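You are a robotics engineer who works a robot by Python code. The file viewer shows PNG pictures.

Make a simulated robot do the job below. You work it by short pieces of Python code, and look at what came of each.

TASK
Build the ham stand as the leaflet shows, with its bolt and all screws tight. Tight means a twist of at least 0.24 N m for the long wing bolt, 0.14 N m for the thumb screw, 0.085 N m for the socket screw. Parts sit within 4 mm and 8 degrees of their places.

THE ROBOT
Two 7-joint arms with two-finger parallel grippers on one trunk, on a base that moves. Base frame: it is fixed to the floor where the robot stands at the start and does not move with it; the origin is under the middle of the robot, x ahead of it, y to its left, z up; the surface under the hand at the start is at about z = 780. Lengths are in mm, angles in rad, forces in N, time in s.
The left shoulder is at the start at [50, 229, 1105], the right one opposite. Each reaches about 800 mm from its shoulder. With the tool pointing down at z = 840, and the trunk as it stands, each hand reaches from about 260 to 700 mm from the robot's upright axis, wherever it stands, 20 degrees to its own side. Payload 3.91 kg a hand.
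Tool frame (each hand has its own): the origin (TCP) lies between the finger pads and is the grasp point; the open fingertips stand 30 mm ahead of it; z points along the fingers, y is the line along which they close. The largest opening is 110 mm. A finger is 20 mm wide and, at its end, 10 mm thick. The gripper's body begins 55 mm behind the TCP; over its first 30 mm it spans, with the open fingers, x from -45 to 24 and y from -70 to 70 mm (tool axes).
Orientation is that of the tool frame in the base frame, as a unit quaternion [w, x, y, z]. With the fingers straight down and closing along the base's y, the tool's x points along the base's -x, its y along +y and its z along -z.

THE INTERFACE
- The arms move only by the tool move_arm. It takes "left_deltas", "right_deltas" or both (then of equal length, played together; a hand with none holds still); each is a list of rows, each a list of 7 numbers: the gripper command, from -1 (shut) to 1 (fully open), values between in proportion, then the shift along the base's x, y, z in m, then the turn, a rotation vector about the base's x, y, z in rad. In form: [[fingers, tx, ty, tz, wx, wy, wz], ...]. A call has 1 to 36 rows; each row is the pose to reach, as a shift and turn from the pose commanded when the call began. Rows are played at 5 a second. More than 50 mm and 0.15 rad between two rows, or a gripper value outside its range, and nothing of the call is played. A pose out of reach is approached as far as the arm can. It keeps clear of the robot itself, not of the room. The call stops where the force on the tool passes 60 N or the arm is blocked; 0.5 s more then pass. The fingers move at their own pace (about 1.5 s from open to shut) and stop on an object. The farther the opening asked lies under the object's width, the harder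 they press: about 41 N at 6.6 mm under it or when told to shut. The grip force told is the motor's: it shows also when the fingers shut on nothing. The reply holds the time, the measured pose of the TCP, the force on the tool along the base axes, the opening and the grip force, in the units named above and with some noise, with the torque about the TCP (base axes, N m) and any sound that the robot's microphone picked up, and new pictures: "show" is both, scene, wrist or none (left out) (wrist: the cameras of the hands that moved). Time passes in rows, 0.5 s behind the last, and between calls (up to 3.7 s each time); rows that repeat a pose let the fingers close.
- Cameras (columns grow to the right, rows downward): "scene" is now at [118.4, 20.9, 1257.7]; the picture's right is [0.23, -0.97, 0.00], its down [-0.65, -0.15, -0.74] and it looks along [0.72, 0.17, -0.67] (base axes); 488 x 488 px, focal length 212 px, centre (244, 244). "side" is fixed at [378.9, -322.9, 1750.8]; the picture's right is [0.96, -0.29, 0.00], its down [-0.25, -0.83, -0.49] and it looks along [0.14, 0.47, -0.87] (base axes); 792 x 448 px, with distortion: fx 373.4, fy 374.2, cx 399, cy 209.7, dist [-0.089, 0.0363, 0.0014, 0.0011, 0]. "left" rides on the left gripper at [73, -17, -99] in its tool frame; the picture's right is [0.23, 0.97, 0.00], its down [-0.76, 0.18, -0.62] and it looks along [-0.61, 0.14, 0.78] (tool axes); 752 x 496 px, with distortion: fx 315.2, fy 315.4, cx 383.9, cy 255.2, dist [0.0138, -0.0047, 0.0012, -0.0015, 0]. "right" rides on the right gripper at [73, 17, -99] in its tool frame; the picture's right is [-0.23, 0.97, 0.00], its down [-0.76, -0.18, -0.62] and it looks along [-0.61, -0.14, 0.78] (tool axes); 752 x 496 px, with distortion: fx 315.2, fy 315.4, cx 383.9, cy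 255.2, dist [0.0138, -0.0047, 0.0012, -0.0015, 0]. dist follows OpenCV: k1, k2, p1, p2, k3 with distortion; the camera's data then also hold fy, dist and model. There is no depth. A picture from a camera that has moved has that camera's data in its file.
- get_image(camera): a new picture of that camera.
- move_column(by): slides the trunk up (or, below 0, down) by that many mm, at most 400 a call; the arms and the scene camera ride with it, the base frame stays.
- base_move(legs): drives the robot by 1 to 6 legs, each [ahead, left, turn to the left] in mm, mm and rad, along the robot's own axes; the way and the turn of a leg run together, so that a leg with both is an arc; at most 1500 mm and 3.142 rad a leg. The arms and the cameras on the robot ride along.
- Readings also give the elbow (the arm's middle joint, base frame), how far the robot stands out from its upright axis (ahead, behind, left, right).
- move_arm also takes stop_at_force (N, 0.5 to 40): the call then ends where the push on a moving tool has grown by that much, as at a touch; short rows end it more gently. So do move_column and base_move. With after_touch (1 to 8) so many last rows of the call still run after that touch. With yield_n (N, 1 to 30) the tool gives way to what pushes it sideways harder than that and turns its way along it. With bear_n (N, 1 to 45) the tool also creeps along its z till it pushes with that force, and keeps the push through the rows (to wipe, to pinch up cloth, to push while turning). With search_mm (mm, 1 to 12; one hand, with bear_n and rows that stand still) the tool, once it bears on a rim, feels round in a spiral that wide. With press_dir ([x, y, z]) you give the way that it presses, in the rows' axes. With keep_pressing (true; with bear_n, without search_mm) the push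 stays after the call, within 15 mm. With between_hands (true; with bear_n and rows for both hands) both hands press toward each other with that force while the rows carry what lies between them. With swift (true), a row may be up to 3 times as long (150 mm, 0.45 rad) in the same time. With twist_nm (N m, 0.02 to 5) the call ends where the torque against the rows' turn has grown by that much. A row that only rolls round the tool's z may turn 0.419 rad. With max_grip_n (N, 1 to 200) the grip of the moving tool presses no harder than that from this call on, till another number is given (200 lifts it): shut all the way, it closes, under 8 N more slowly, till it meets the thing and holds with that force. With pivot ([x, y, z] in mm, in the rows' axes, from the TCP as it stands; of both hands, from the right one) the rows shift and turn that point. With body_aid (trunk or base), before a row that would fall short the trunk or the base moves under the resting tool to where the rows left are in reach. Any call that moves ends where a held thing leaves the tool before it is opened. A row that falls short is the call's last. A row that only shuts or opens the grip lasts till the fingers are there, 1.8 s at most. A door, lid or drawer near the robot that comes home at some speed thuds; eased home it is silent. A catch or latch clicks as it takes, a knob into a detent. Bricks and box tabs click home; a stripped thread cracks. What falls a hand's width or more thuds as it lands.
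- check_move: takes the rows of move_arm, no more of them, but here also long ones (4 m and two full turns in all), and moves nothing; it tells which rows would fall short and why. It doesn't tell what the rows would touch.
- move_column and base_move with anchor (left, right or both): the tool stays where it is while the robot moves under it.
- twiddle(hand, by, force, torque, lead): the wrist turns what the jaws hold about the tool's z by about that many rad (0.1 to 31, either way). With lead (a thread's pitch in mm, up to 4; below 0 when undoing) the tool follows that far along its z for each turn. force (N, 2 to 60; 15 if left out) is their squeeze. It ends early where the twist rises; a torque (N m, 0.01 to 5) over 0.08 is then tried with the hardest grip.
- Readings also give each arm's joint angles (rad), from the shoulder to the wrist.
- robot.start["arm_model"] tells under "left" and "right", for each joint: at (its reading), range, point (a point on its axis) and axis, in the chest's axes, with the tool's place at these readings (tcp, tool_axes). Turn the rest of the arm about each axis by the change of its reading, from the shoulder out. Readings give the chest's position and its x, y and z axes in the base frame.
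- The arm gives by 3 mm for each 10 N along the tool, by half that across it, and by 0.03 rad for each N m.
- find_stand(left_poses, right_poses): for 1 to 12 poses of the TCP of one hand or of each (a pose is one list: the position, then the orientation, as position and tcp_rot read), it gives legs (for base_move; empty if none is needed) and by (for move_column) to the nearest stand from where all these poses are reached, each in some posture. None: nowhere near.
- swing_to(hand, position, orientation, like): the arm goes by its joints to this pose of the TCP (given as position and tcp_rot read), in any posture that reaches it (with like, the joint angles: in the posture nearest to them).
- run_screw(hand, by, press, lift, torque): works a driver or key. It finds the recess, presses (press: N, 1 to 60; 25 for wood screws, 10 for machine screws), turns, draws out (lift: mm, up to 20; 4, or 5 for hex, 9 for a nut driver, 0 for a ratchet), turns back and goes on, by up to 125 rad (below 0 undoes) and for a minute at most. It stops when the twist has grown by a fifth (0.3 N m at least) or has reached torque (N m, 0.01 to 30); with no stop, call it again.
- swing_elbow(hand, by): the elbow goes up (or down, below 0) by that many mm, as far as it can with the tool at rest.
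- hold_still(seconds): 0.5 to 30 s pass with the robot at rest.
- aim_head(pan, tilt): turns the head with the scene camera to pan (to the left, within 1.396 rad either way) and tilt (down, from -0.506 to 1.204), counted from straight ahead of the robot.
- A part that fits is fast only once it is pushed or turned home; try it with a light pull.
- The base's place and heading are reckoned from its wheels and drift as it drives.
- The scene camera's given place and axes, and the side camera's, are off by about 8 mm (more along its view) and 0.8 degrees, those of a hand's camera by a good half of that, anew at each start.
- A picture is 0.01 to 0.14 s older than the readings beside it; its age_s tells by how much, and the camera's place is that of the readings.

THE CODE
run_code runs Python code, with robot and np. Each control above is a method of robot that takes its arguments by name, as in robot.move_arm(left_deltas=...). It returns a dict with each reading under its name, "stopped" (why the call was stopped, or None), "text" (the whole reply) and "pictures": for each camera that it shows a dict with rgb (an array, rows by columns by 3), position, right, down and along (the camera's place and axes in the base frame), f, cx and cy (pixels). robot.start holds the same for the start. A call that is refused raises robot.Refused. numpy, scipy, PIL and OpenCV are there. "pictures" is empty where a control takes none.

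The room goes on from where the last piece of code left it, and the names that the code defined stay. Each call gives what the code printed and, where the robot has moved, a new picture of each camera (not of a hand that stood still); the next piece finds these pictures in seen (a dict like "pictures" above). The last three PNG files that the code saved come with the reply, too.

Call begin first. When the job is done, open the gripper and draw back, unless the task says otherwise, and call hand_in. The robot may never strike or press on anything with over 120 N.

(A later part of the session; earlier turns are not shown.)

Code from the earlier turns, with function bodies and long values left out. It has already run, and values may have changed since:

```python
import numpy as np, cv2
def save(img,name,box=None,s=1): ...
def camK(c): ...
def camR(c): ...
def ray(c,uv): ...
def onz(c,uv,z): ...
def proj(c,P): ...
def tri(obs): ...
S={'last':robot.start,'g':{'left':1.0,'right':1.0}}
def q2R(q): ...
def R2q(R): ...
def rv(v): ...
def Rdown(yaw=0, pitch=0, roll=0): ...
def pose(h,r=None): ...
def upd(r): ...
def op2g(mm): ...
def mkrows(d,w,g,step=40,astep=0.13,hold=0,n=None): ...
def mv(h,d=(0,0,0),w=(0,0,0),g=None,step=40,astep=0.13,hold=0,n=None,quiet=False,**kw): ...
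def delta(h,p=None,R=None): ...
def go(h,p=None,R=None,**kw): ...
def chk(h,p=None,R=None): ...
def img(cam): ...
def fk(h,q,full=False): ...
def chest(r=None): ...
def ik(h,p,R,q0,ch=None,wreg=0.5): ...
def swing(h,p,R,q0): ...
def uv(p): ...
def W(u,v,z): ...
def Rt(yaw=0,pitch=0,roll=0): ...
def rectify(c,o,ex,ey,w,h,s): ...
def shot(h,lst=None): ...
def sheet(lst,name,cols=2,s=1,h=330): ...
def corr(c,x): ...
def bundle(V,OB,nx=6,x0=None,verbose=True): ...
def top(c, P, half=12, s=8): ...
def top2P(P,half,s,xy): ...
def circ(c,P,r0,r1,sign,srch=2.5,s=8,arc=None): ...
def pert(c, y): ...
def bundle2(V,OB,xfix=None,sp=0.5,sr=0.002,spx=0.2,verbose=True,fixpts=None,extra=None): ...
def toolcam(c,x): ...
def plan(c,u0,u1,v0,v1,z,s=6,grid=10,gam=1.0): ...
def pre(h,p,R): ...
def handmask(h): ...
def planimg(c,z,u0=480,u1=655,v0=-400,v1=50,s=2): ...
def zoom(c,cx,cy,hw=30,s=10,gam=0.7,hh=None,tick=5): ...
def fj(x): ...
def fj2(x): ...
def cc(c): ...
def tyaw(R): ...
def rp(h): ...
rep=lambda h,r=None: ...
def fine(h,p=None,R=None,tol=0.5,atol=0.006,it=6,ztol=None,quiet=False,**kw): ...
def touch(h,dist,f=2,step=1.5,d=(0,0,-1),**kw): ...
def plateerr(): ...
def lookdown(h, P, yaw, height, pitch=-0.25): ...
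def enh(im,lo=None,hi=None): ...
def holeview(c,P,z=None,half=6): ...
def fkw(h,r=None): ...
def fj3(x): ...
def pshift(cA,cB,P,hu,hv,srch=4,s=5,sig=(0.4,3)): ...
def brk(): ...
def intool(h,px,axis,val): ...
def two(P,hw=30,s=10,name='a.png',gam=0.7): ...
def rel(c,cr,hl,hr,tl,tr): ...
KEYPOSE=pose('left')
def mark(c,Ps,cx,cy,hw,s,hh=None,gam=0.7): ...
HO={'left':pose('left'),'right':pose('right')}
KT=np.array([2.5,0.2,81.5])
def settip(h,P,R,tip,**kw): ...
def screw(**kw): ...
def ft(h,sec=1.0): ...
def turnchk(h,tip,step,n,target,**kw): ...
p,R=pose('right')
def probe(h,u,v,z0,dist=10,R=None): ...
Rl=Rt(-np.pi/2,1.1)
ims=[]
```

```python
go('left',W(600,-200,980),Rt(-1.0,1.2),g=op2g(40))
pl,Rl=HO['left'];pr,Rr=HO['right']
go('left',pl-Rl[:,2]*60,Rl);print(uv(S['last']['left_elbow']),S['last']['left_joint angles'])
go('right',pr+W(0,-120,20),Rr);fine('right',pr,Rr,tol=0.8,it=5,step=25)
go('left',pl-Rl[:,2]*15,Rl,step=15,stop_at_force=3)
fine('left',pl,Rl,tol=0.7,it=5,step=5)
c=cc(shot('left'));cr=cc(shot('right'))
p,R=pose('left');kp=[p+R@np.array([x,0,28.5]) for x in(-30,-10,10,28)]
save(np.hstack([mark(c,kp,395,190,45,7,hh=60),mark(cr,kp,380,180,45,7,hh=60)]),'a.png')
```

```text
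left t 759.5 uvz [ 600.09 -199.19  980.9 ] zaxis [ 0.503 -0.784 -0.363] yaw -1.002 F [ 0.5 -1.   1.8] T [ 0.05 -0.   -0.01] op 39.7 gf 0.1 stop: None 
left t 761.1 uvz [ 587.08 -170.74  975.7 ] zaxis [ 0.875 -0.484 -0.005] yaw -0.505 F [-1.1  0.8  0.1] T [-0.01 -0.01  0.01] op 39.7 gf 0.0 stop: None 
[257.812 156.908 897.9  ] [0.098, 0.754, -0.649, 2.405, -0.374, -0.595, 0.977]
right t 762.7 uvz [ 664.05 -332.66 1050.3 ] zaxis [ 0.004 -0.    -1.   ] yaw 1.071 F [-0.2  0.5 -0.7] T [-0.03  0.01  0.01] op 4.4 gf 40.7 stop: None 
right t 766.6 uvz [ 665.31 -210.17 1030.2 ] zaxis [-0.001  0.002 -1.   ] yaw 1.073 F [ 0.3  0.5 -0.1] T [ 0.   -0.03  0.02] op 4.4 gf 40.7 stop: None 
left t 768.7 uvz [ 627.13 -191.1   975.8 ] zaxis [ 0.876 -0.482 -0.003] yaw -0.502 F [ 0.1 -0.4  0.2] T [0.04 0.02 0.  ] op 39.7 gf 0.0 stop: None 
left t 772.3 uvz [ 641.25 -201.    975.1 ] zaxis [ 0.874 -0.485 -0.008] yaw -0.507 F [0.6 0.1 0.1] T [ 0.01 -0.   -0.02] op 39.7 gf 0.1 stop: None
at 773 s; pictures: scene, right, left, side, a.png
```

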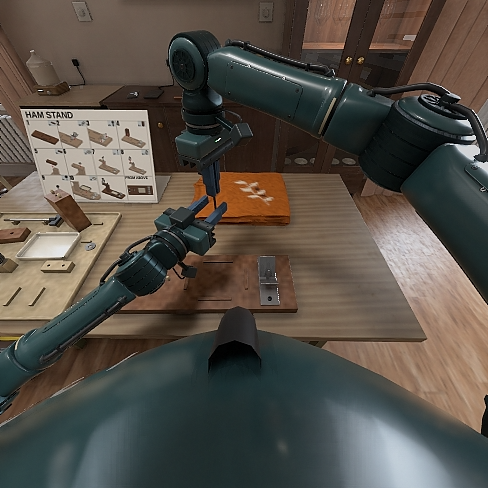

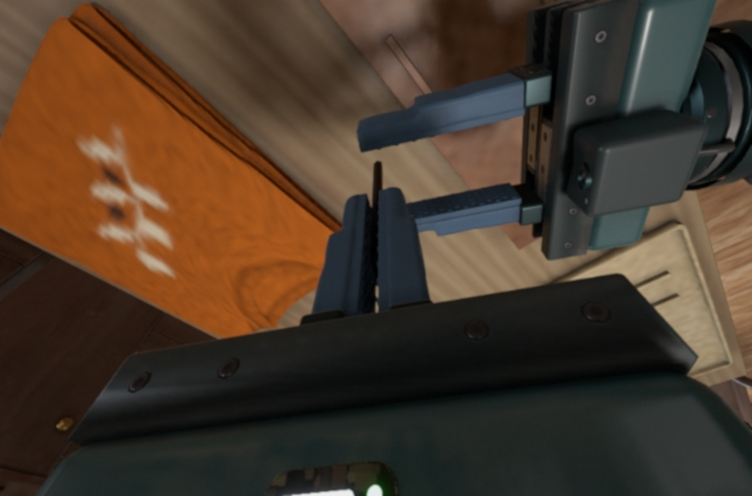

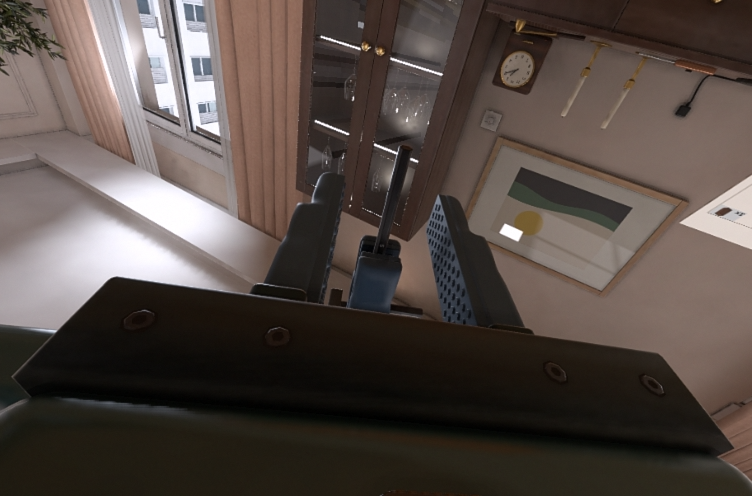

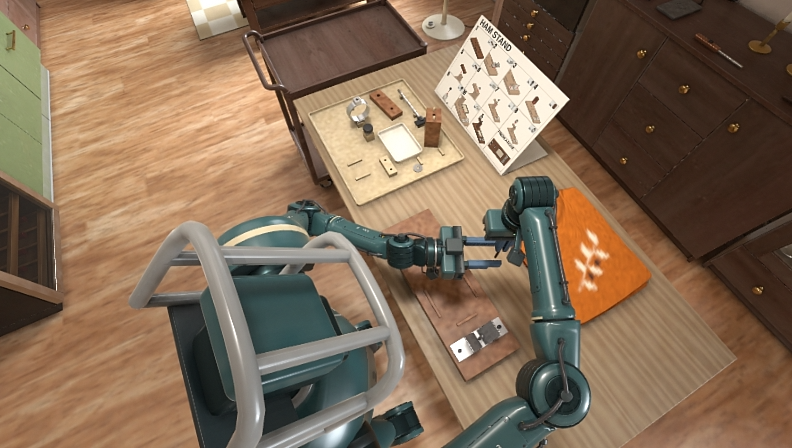

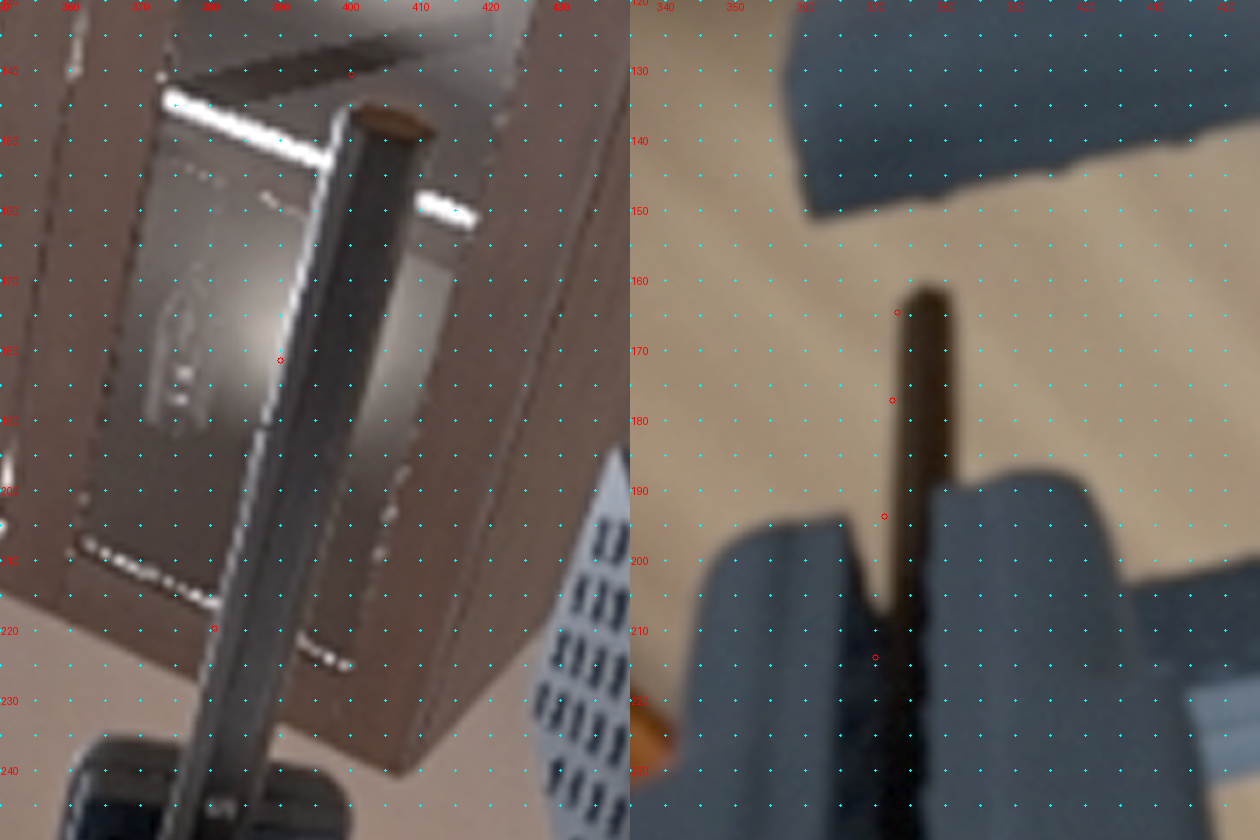

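```python
p,R=pose('left');mv('left',R@np.array([0,1.8,-2]),hold=2)
mv('left',g=-1,hold=2);rp('right')
mv('right',g=op2g(40),hold=1)
mv('right',(0,0,70),step=20)
go('right',W(600,-560,1040),Rt(0.3,0),g=1)
c=cc(shot('left'));save(zoom(c,390,200,50,6,hh=65),'a.png')
r=upd(robot.swing_elbow(hand='left',by=100));print(uv(r['left_elbow']),r['left_joint angles'])
go('left',W(600,-50,990),Rt(-0.2,0.7));print(uv(S['last']['left_elbow']))
go('left',W(550,120,950),Rt(0.124,0));print(uv(S['last']['left_elbow']),S['last']['left_joint angles'])
```

```text
left t 774.0 uvz [ 639.42 -196.45  975.  ] zaxis [ 0.876 -0.483 -0.01 ] yaw -0.504 F [ 0.6 -0.2  0.2] T [-0.   -0.01  0.03] op 39.7 gf 0.0 stop: None 
left t 775.4 uvz [ 639.14 -196.8   974.8 ] zaxis [ 0.874 -0.485 -0.003] yaw -0.507 F [-1.3 -1.2  0.2] T [ 0.05 -0.04 -0.05] op 4.4 gf 41.2 stop: None 
right t 775.4 uvz [ 665.37 -209.87 1030.2 ] zaxis [ 0.     0.004 -1.   ] yaw 1.073 F [ 0.1  2.2 -0.5] T [ 0.03 -0.01 -0.02] op 4.4 gf 40.8 stop: None 
right t 776.4 uvz [ 664.5  -211.63 1031.4 ] zaxis [ 0.     0.004 -1.   ] yaw 1.073 F [-0.5 -0.4  0.6] T [ 0.03 -0.01 -0.01] op 40.1 gf 0.1 stop: None 
right t 777.7 uvz [ 665.07 -210.83 1099.5 ] zaxis [ 0.     0.004 -1.   ] yaw 1.073 F [0.5 0.4 0.3] T [ 0.01 -0.    0.04] op 40.1 gf 0.0 stop: None 
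right t 780.3 uvz [ 597.5  -560.78 1040.6 ] zaxis [-0.002 -0.    -1.   ] yaw 0.301 F [ 0.1  0.4 -0.4] T [-0.04 -0.02  0.01] op 110.0 gf 0.0 stop: None 
[380.303 178.299 982.5  ] [0.826, 0.874, -1.326, 2.239, -0.559, -0.805, 1.552]
left t 784.2 uvz [598.67 -49.63 990.7 ] zaxis [ 0.632 -0.128 -0.765] yaw -0.203 F [ 0.3  0.4 -0.9] T [-0.02  0.02 -0.03] op 4.4 gf 41.0 stop: None 
[ 343.145  240.624 1100.5  ]
left t 786.0 uvz [548.34 118.83 949.1 ] zaxis [ 0.  0. -1.] yaw 0.123 F [-0.7 -0.5 -0.7] T [ 0.01 -0.01  0.03] op 4.4 gf 41.5 stop: None 
[ 286.62   261.775 1115.4  ] [1.279, 1.419, -1.223, 1.974, 1.557, -1.642, 0.677]
at 786 s; pictures: scene, right, left, side, a.png
```

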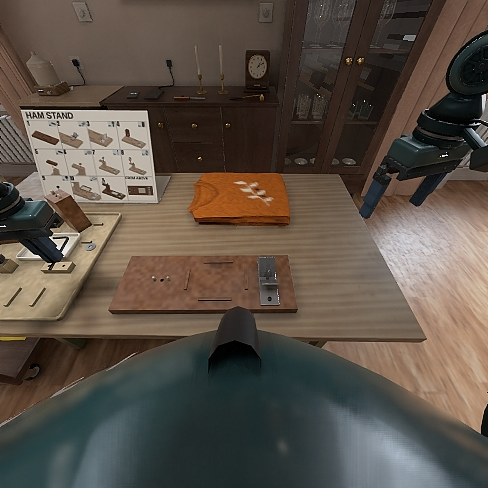

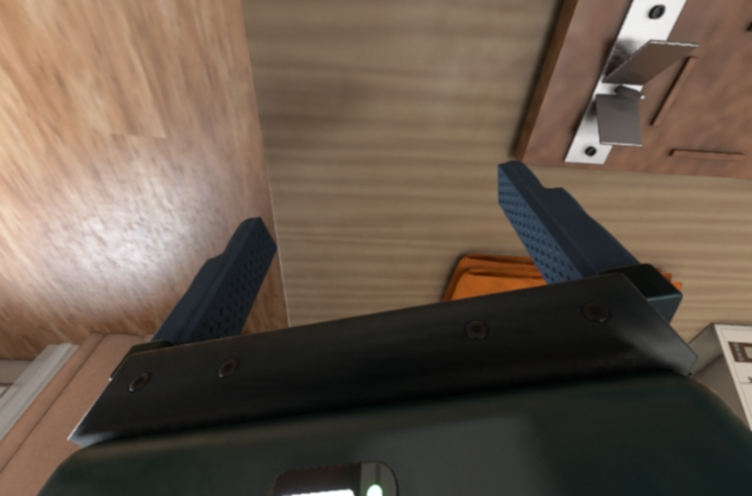

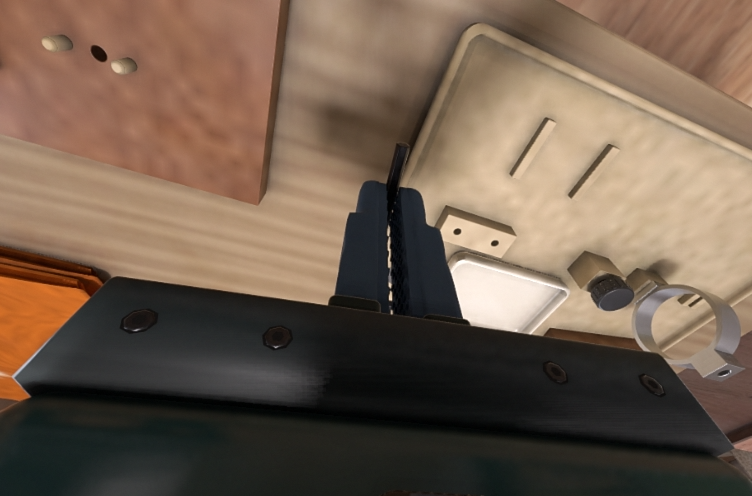

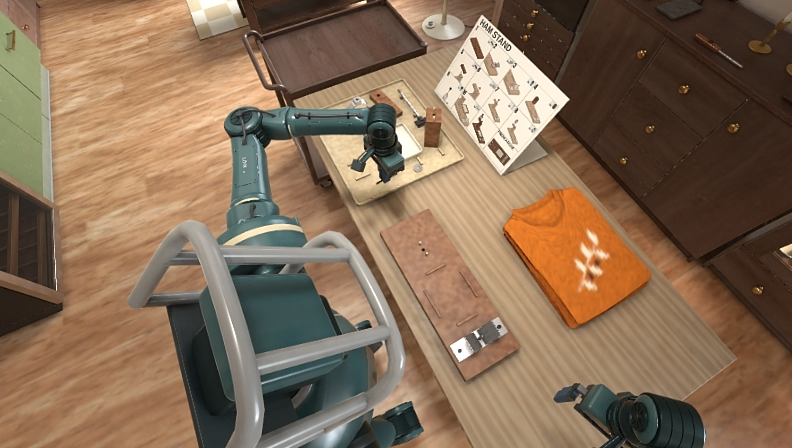

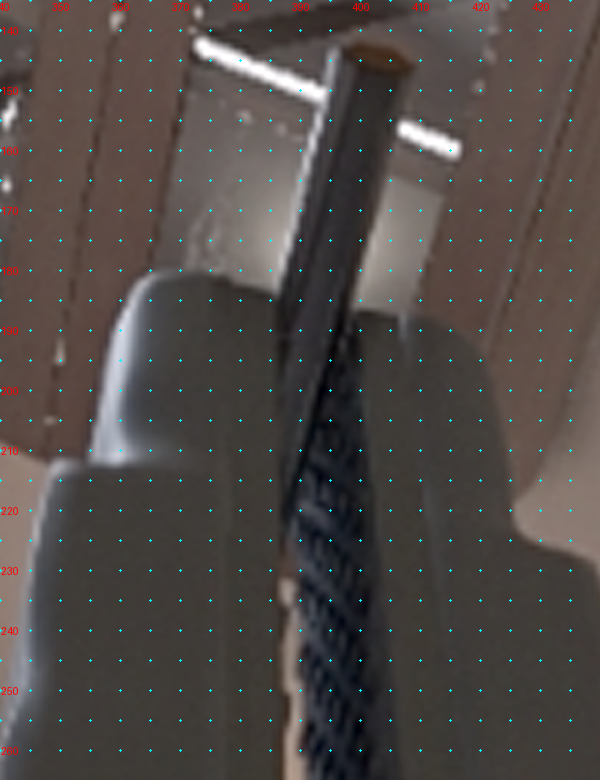

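```python
pk,Rk=KEYPOSE
go('left',pk+W(-5,0,50),Rk)
fine('left',pk+W(-5,0,9),Rk,tol=1.5,it=3,step=15)
touch('left',14,2.5,0.8)
mv('left',g=op2g(18),hold=1)
mv('left',(0,0,60),step=15)
go('left',W(540,190,980),Rt(0,0),g=1)
c=cc(shot('left'));save(plan(c,490,610,155,250,790,6),'a.png')
```

```text
left t 787.1 uvz [526.1  192.82 866.3 ] zaxis [ 0.002 -0.006 -1.   ] yaw 0.123 F [ 1.2  0.5 -1.5] T [ 0.03 -0.02 -0.03] op 4.4 gf 40.8 stop: None 
left t 788.5 uvz [527.49 192.64 825.7 ] zaxis [ 0.     0.006 -1.   ] yaw 0.125 F [ 0.3  0.4 -0.4] T [-0.03  0.02  0.01] op 4.4 gf 41.0 stop: None 
left t 791.3 uvz [527.88 192.57 818.4 ] zaxis [ 0.     0.006 -1.   ] yaw 0.125 F [-0.1 -0.5  0.5] T [-0.04 -0.   -0.03] op 4.4 gf 40.6 stop: stopped in row 12 (left hand): the force on the tool changed by as much as was asked; the commanded pose now lies on the row's line, as far along as the tool got 
left t 792.1 uvz [527.88 192.57 818.4 ] zaxis [ 0.     0.006 -1.   ] yaw 0.125 F [ 0.4 -1.2  0. ] T [ 0.01 -0.03 -0.03] op 18.4 gf 0.0 stop: None 
left t 793.3 uvz [527.78 192.58 878.6 ] zaxis [ 0.     0.006 -1.   ] yaw 0.125 F [0.5 0.7 0. ] T [ 0.    0.01 -0.01] op 18.4 gf 0.0 stop: None 
left t 794.5 uvz [541.12 191.92 980.6 ] zaxis [-0.002 -0.004 -1.   ] yaw -0.004 F [0.3 0.  0.4] T [-0.02 -0.04  0.04] op 100.7 gf 1.8 stop: None
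at 795 s; pictures: scene, left, side, a.png
```

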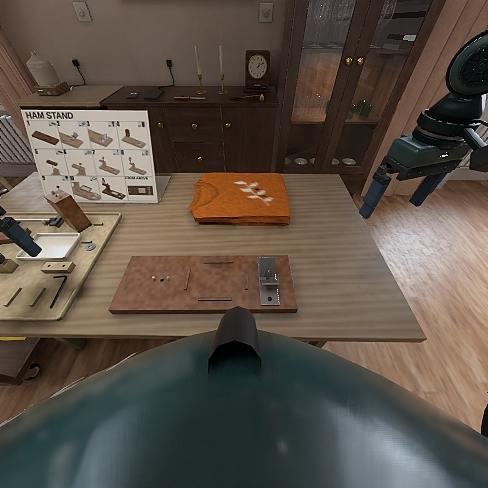

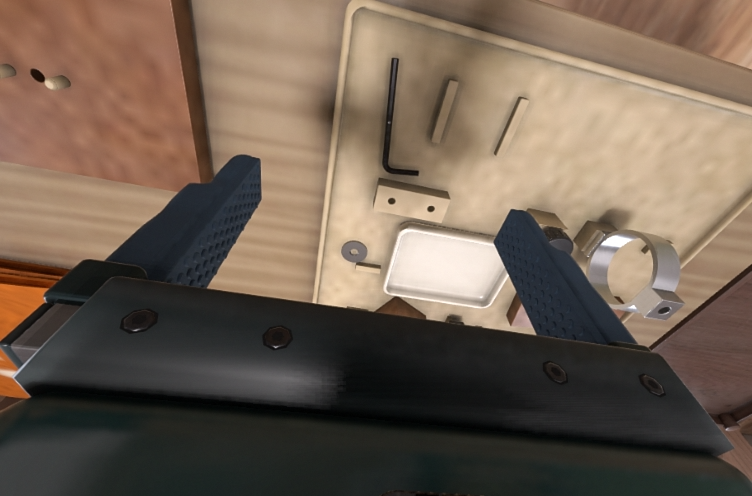

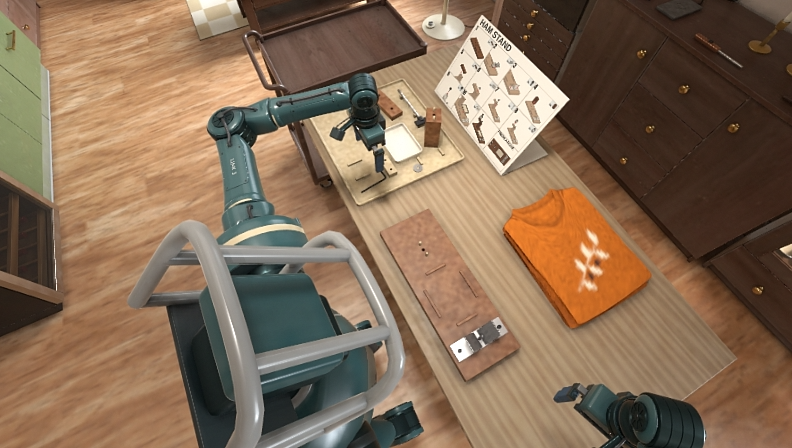

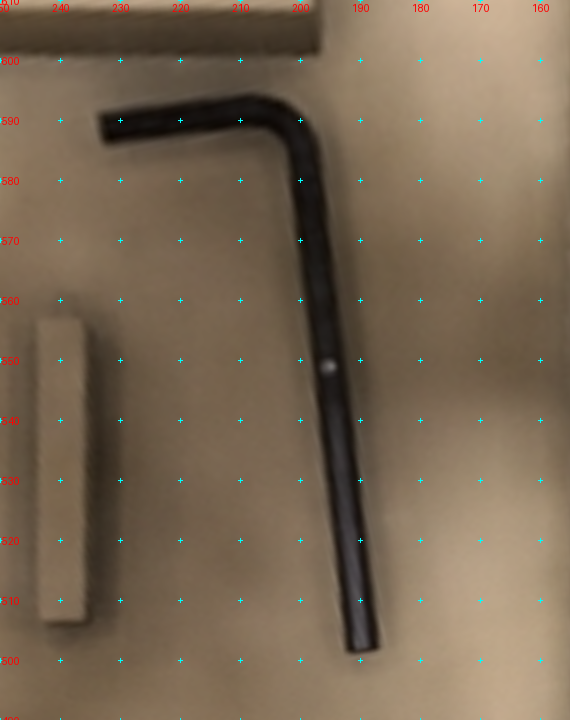

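```python
go('left',W(560,60,1010),Rt(0,0))
r=upd(robot.base_move(legs=[[10,290,0]],stop_at_force=15));print(r['stopped'],r['robot x, y, heading'],uv(r['chest position']))
go('right',W(560,-330,1020),Rt(0.5,0))
go('left',W(560,-50,960),Rt(0,0));print(S['last']['left_joint angles'])
VD=[]
for (u,v,z,yaw,pit) in [(600,-50,900,0,-0.25),(540,-68,880,0,0),(566,-50,880,-np.pi/2,0),(566,-90,880,-np.pi/2,-0.25)]:
    go('left',W(u,v,z),Rt(yaw,pit),quiet=True);VD.append(cc(shot('left')))
save(np.vstack([np.hstack([plan(c,540,590,-105,-30,807.4,9) for c in VD[k:k+2]]) for k in(0,2)]),'a.png')
```

```text
left t 796.4 uvz [ 559.6    58.59 1009.8 ] zaxis [-0.001  0.006 -1.   ] yaw 0.000 F [-0.5 -0.2 -0.5] T [-0.03  0.02  0.02] op 110.1 gf 0.0 stop: None 
None [174.4, 54.7, 0.187] [ 180.825   17.219 1131.6  ]
right t 803.5 uvz [ 561.8  -328.15 1021.7 ] zaxis [ 0.006  0.001 -1.   ] yaw 0.498 F [ 0.4  0.2 -0.3] T [0.   0.05 0.03] op 110.0 gf 0.1 stop: None 
left t 806.2 uvz [558.88 -48.6  959.3 ] zaxis [-0.002  0.002 -1.   ] yaw 0.002 F [0.6 1.  0. ] T [-0.05  0.   -0.03] op 110.1 gf 0.1 stop: None 
[1.457, 0.075, -1.391, 1.655, 1.473, -1.752, 1.578]
at 814 s; pictures: scene, right, left, side, a.png
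```

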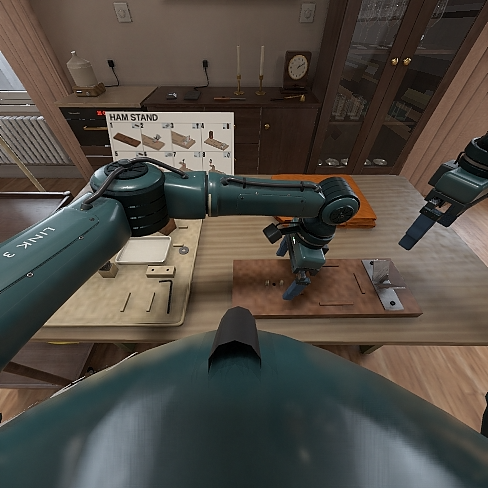

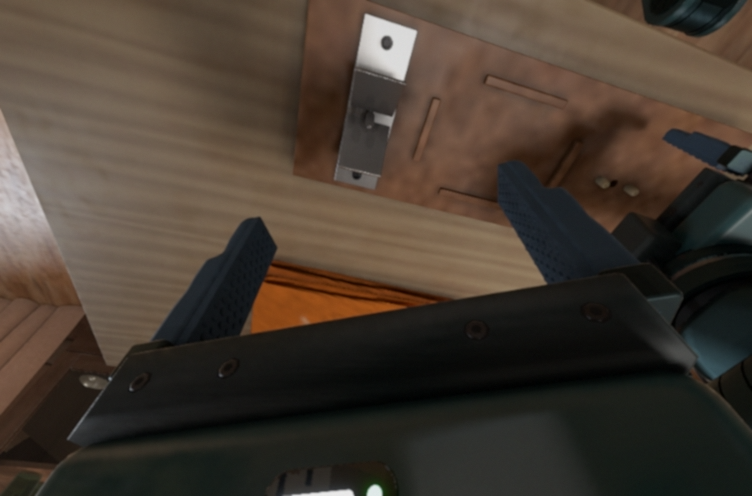

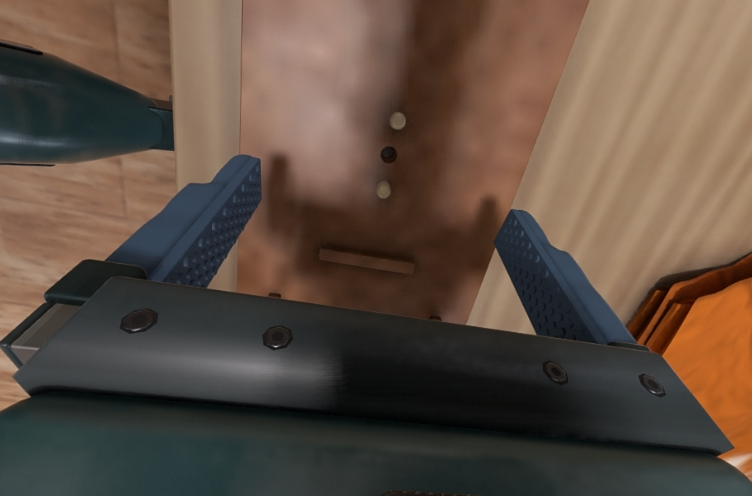

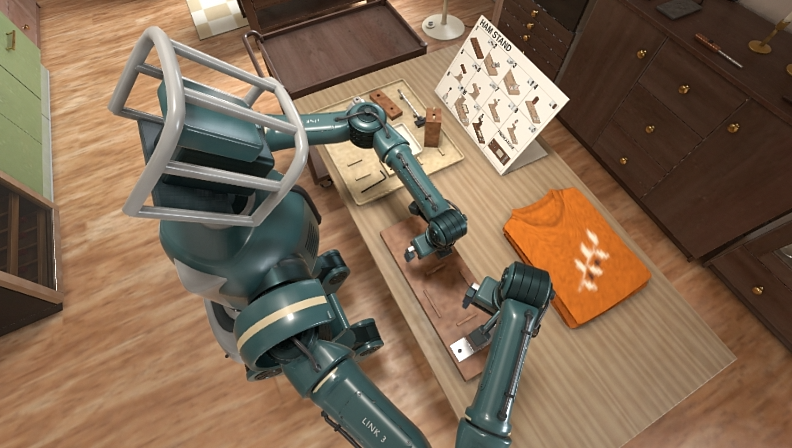

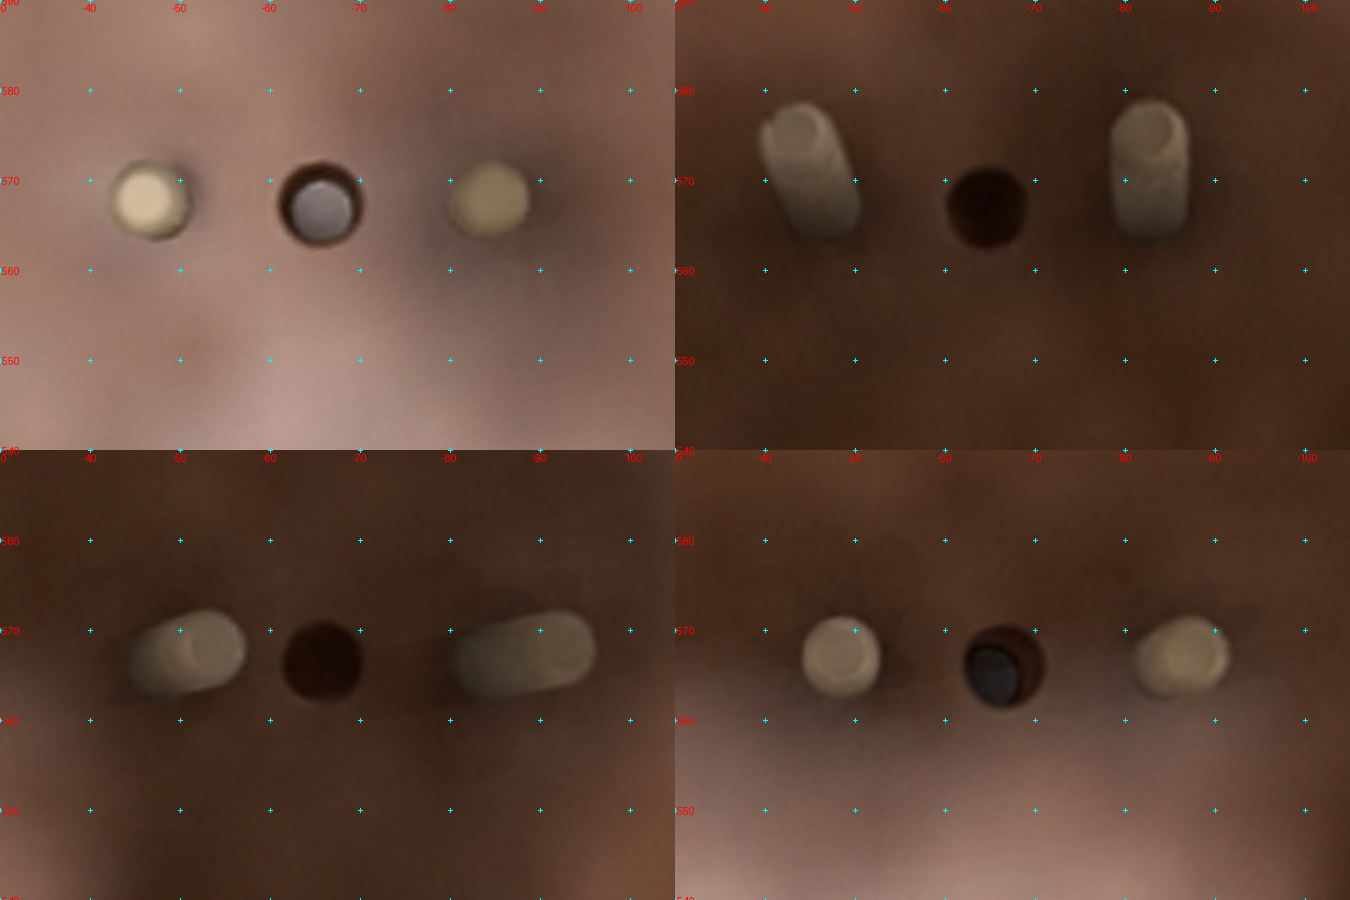

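```python
go('left',W(600,50,1020),Rt(-0.5,0))
print(pre('left',W(791,267,885),Rt(-0.545,0)))
go('left',W(780,265,985),Rt(-0.545,0));print(S['last']['left_joint angles'])
cP=cc(shot('left'));save(plan(cP,740,840,215,315,904.4,8),'a.png')
```

```text
left t 815.8 uvz [ 598.68   51.08 1019.  ] zaxis [-0.001 -0.002 -1.   ] yaw -0.491 F [-0.5  0.3 -0.3] T [-0.   -0.01 -0.02] op 110.1 gf 0.0 stop: None 
(array([ 1.456,  0.512, -1.545,  0.939,  1.508, -1.487, -0.103]), np.float64(0.0031587354769417606))
left t 817.9 uvz [778.72 262.73 983.1 ] zaxis [-0.003  0.003 -1.   ] yaw -0.550 F [ 0.9 -0.4 -0.4] T [ 0.01 -0.   -0.02] op 110.1 gf 0.1 stop: None 
[1.604, 0.553, -1.482, 1.04, 1.539, -1.682, -0.052]
at 818 s; pictures: scene, left, side, a.png
```

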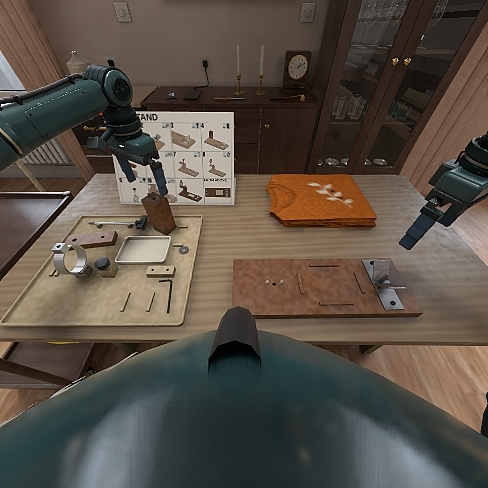

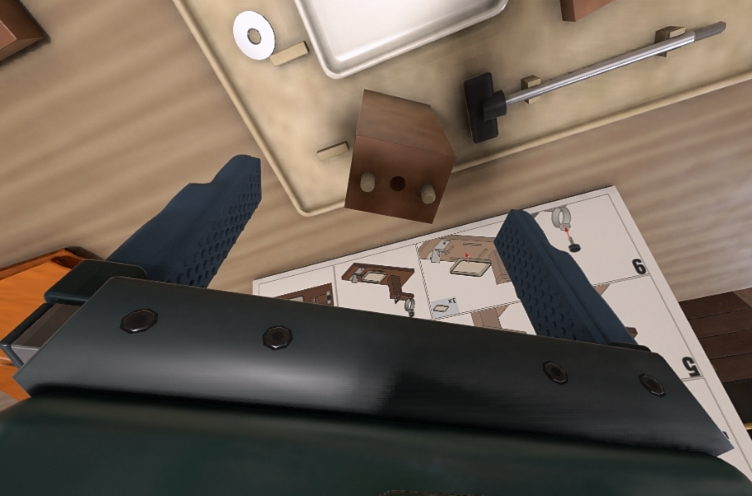

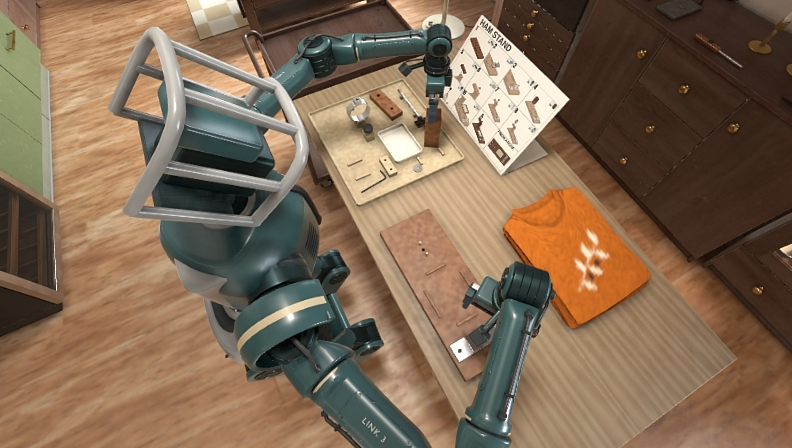

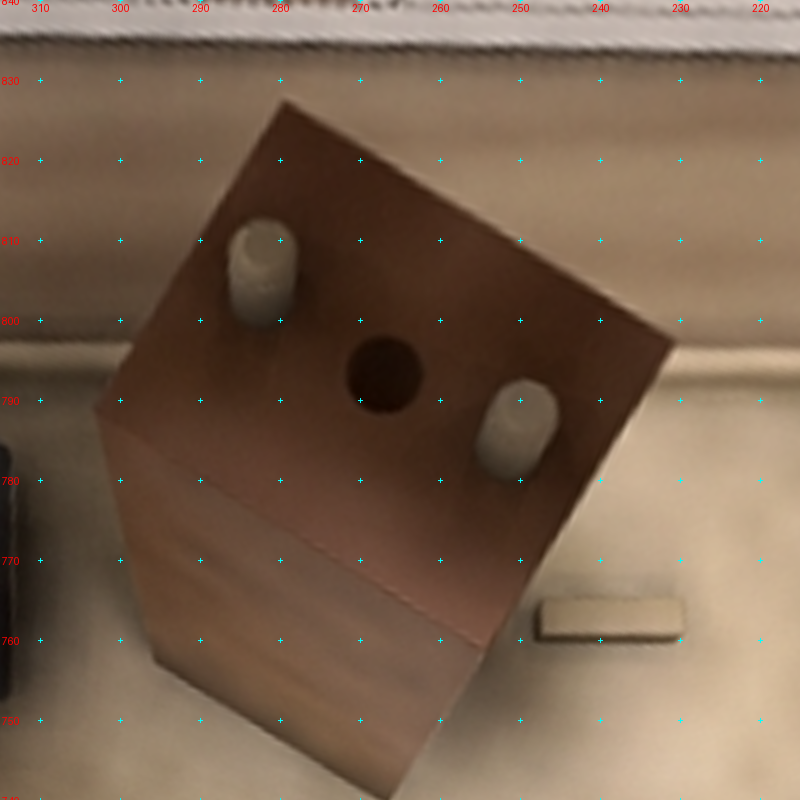

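```python
Rg=Rt(-0.553,0)
go('left',W(793,267,955),Rg,g=op2g(76),hold=2)
go('left',W(793,267,895),Rg,step=12,stop_at_force=4)
fine('left',W(792.8,267,888),Rg,tol=0.7,atol=0.005,it=6)
mv('left',g=-1,hold=2)
cG=cc(shot('left'));pG,RG=cG['tool']
ph,rr,q=circ(cG,W(793,267,904.4),4,5.4,1,srch=3);print(uv(ph),rr,proj(cG,ph),RG.T@(ph-pG))
save(plan(cG,740,840,215,315,904.4,8),'a.png')
```

```text
left t 819.2 uvz [794.66 267.36 954.9 ] zaxis [-0.001 -0.002 -1.   ] yaw -0.550 F [-0.6 -0.4 -0.9] T [ 0.03 -0.03 -0.02] op 75.9 gf 0.0 stop: None 
left t 822.0 uvz [793.11 267.77 896.7 ] zaxis [-0.001 -0.002 -1.   ] yaw -0.558 F [ 0.5  0.2 -0.1] T [ 0.    0.02 -0.03] op 75.9 gf 0.1 stop: None 
left t 825.4 uvz [792.11 267.36 888.6 ] zaxis [-0.001 -0.002 -1.   ] yaw -0.550 F [ 0.3  0.5 -0.2] T [-0.   -0.01  0.03] op 75.9 gf 0.0 stop: None 
left t 826.6 uvz [792.6  267.26 888.6 ] zaxis [-0.003 -0.001 -1.   ] yaw -0.560 F [ 0.  -0.3 -0.4] T [ 0.02 -0.    0.02] op 57.7 gf 41.1 stop: None 
[794.389 267.49  904.4  ] 4.134913558925041 [389.14  272.648] [ -1.373   1.108 -15.805]
at 827 s; pictures: scene, left, side, a.png
```

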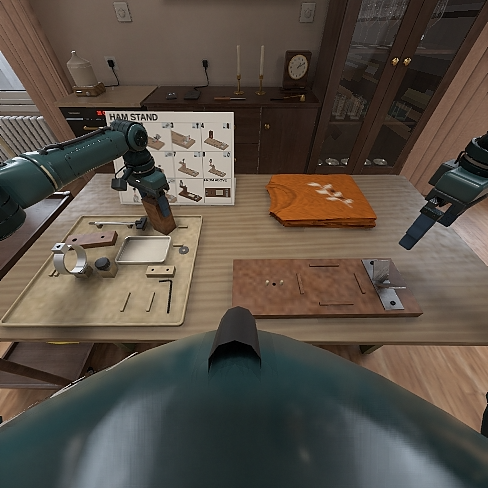

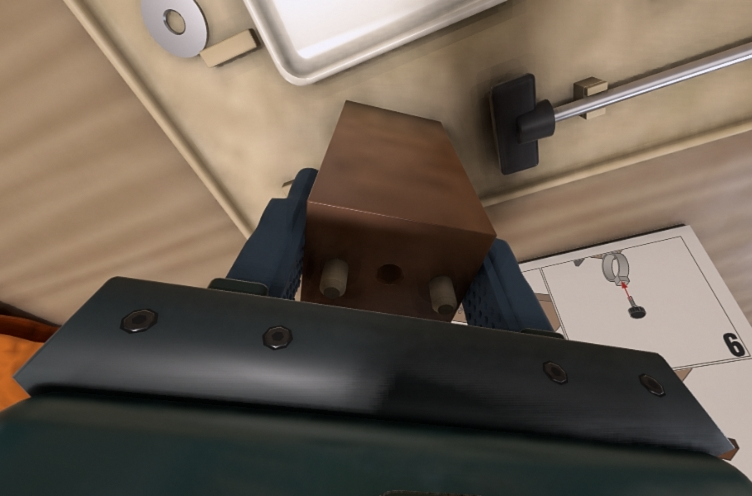

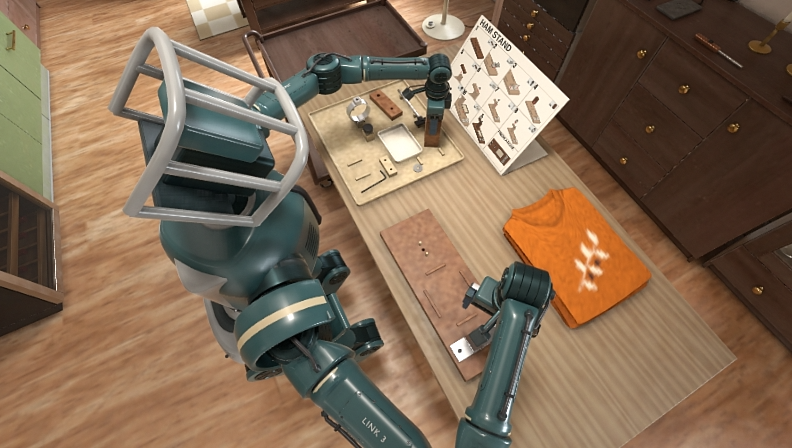

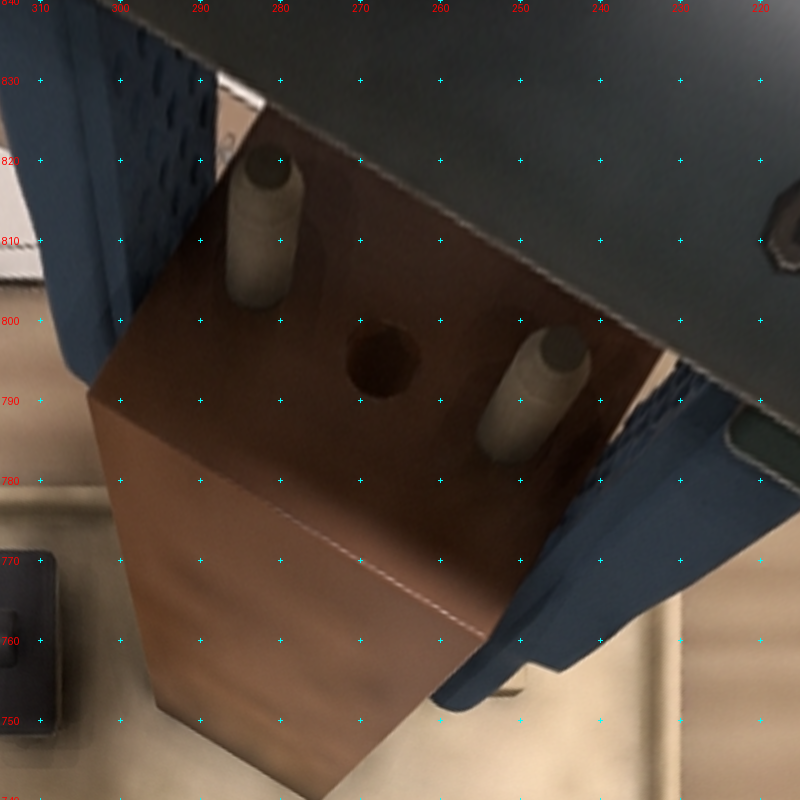

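```python
mv('left',(0,0,30),step=10)
go('left',W(760,230,1000),None,step=30)
go('left',W(600,0,990),Rt(0,0),step=35)
fine('left',W(566,-66,945),Rt(0,0),tol=1,it=4,step=20)
go('right',W(566,-220,960),Rt(np.pi/2,0.3))
go('right',W(560,-185,880),Rt(np.pi/2,0.5),step=20);print(S['last']['right_joint angles'],uv(S['last']['right_elbow']))
c=cc(shot('left'));cr=cc(shot('right'))
save(zoom(c,400,160,110,6,0.6,hh=85),'a.png');save(zoom(cr,*proj(cr,W(566,-70,825)),60,10,0.7,hh=45),'b.png')
```

```text
left t 828.1 uvz [792.11 267.36 919.5 ] zaxis [-0.003 -0.001 -1.   ] yaw -0.560 F [ 0.4 -0.3 -1.7] T [-0.01  0.01  0.04] op 57.7 gf 40.6 stop: None 
left t 829.2 uvz [ 760.43  228.38 1000.6 ] zaxis [-0.001 -0.002 -1.   ] yaw -0.556 F [ 0.   0.2 -1.7] T [ 0.01 -0.02  0.02] op 57.7 gf 41.2 stop: None 
left t 831.3 uvz [602.63   2.12 987.2 ] zaxis [ 0.001  0.008 -1.   ] yaw -0.002 F [-0.5  0.2 -2.1] T [0.   0.02 0.03] op 57.7 gf 40.9 stop: None 
left t 834.1 uvz [566.49 -66.47 945.1 ] zaxis [ 0.     0.002 -1.   ] yaw 0.000 F [ 0.1  0.3 -2.3] T [0.03 0.04 0.01] op 57.7 gf 40.9 stop: None 
right t 836.3 uvz [ 564.97 -219.42  957.1 ] zaxis [-0.001  0.296 -0.955] yaw 1.578 F [-0.5  0.6 -0.3] T [0.02 0.01 0.02] op 110.0 gf 0.1 stop: None 
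right t 837.8 uvz [ 560.43 -186.46  881.1 ] zaxis [ 0.     0.476 -0.88 ] yaw 1.567 F [ 0.4  0.4 -1.8] T [ 0.03 -0.01 -0.01] op 110.0 gf 0.0 stop: None 
[1.314, 1.176, -1.555, 2.053, 1.735, -1.052, -0.808] [ 358.263 -490.656 1095.6  ]
at 839 s; pictures: scene, right, left, side, a.png, b.png
```

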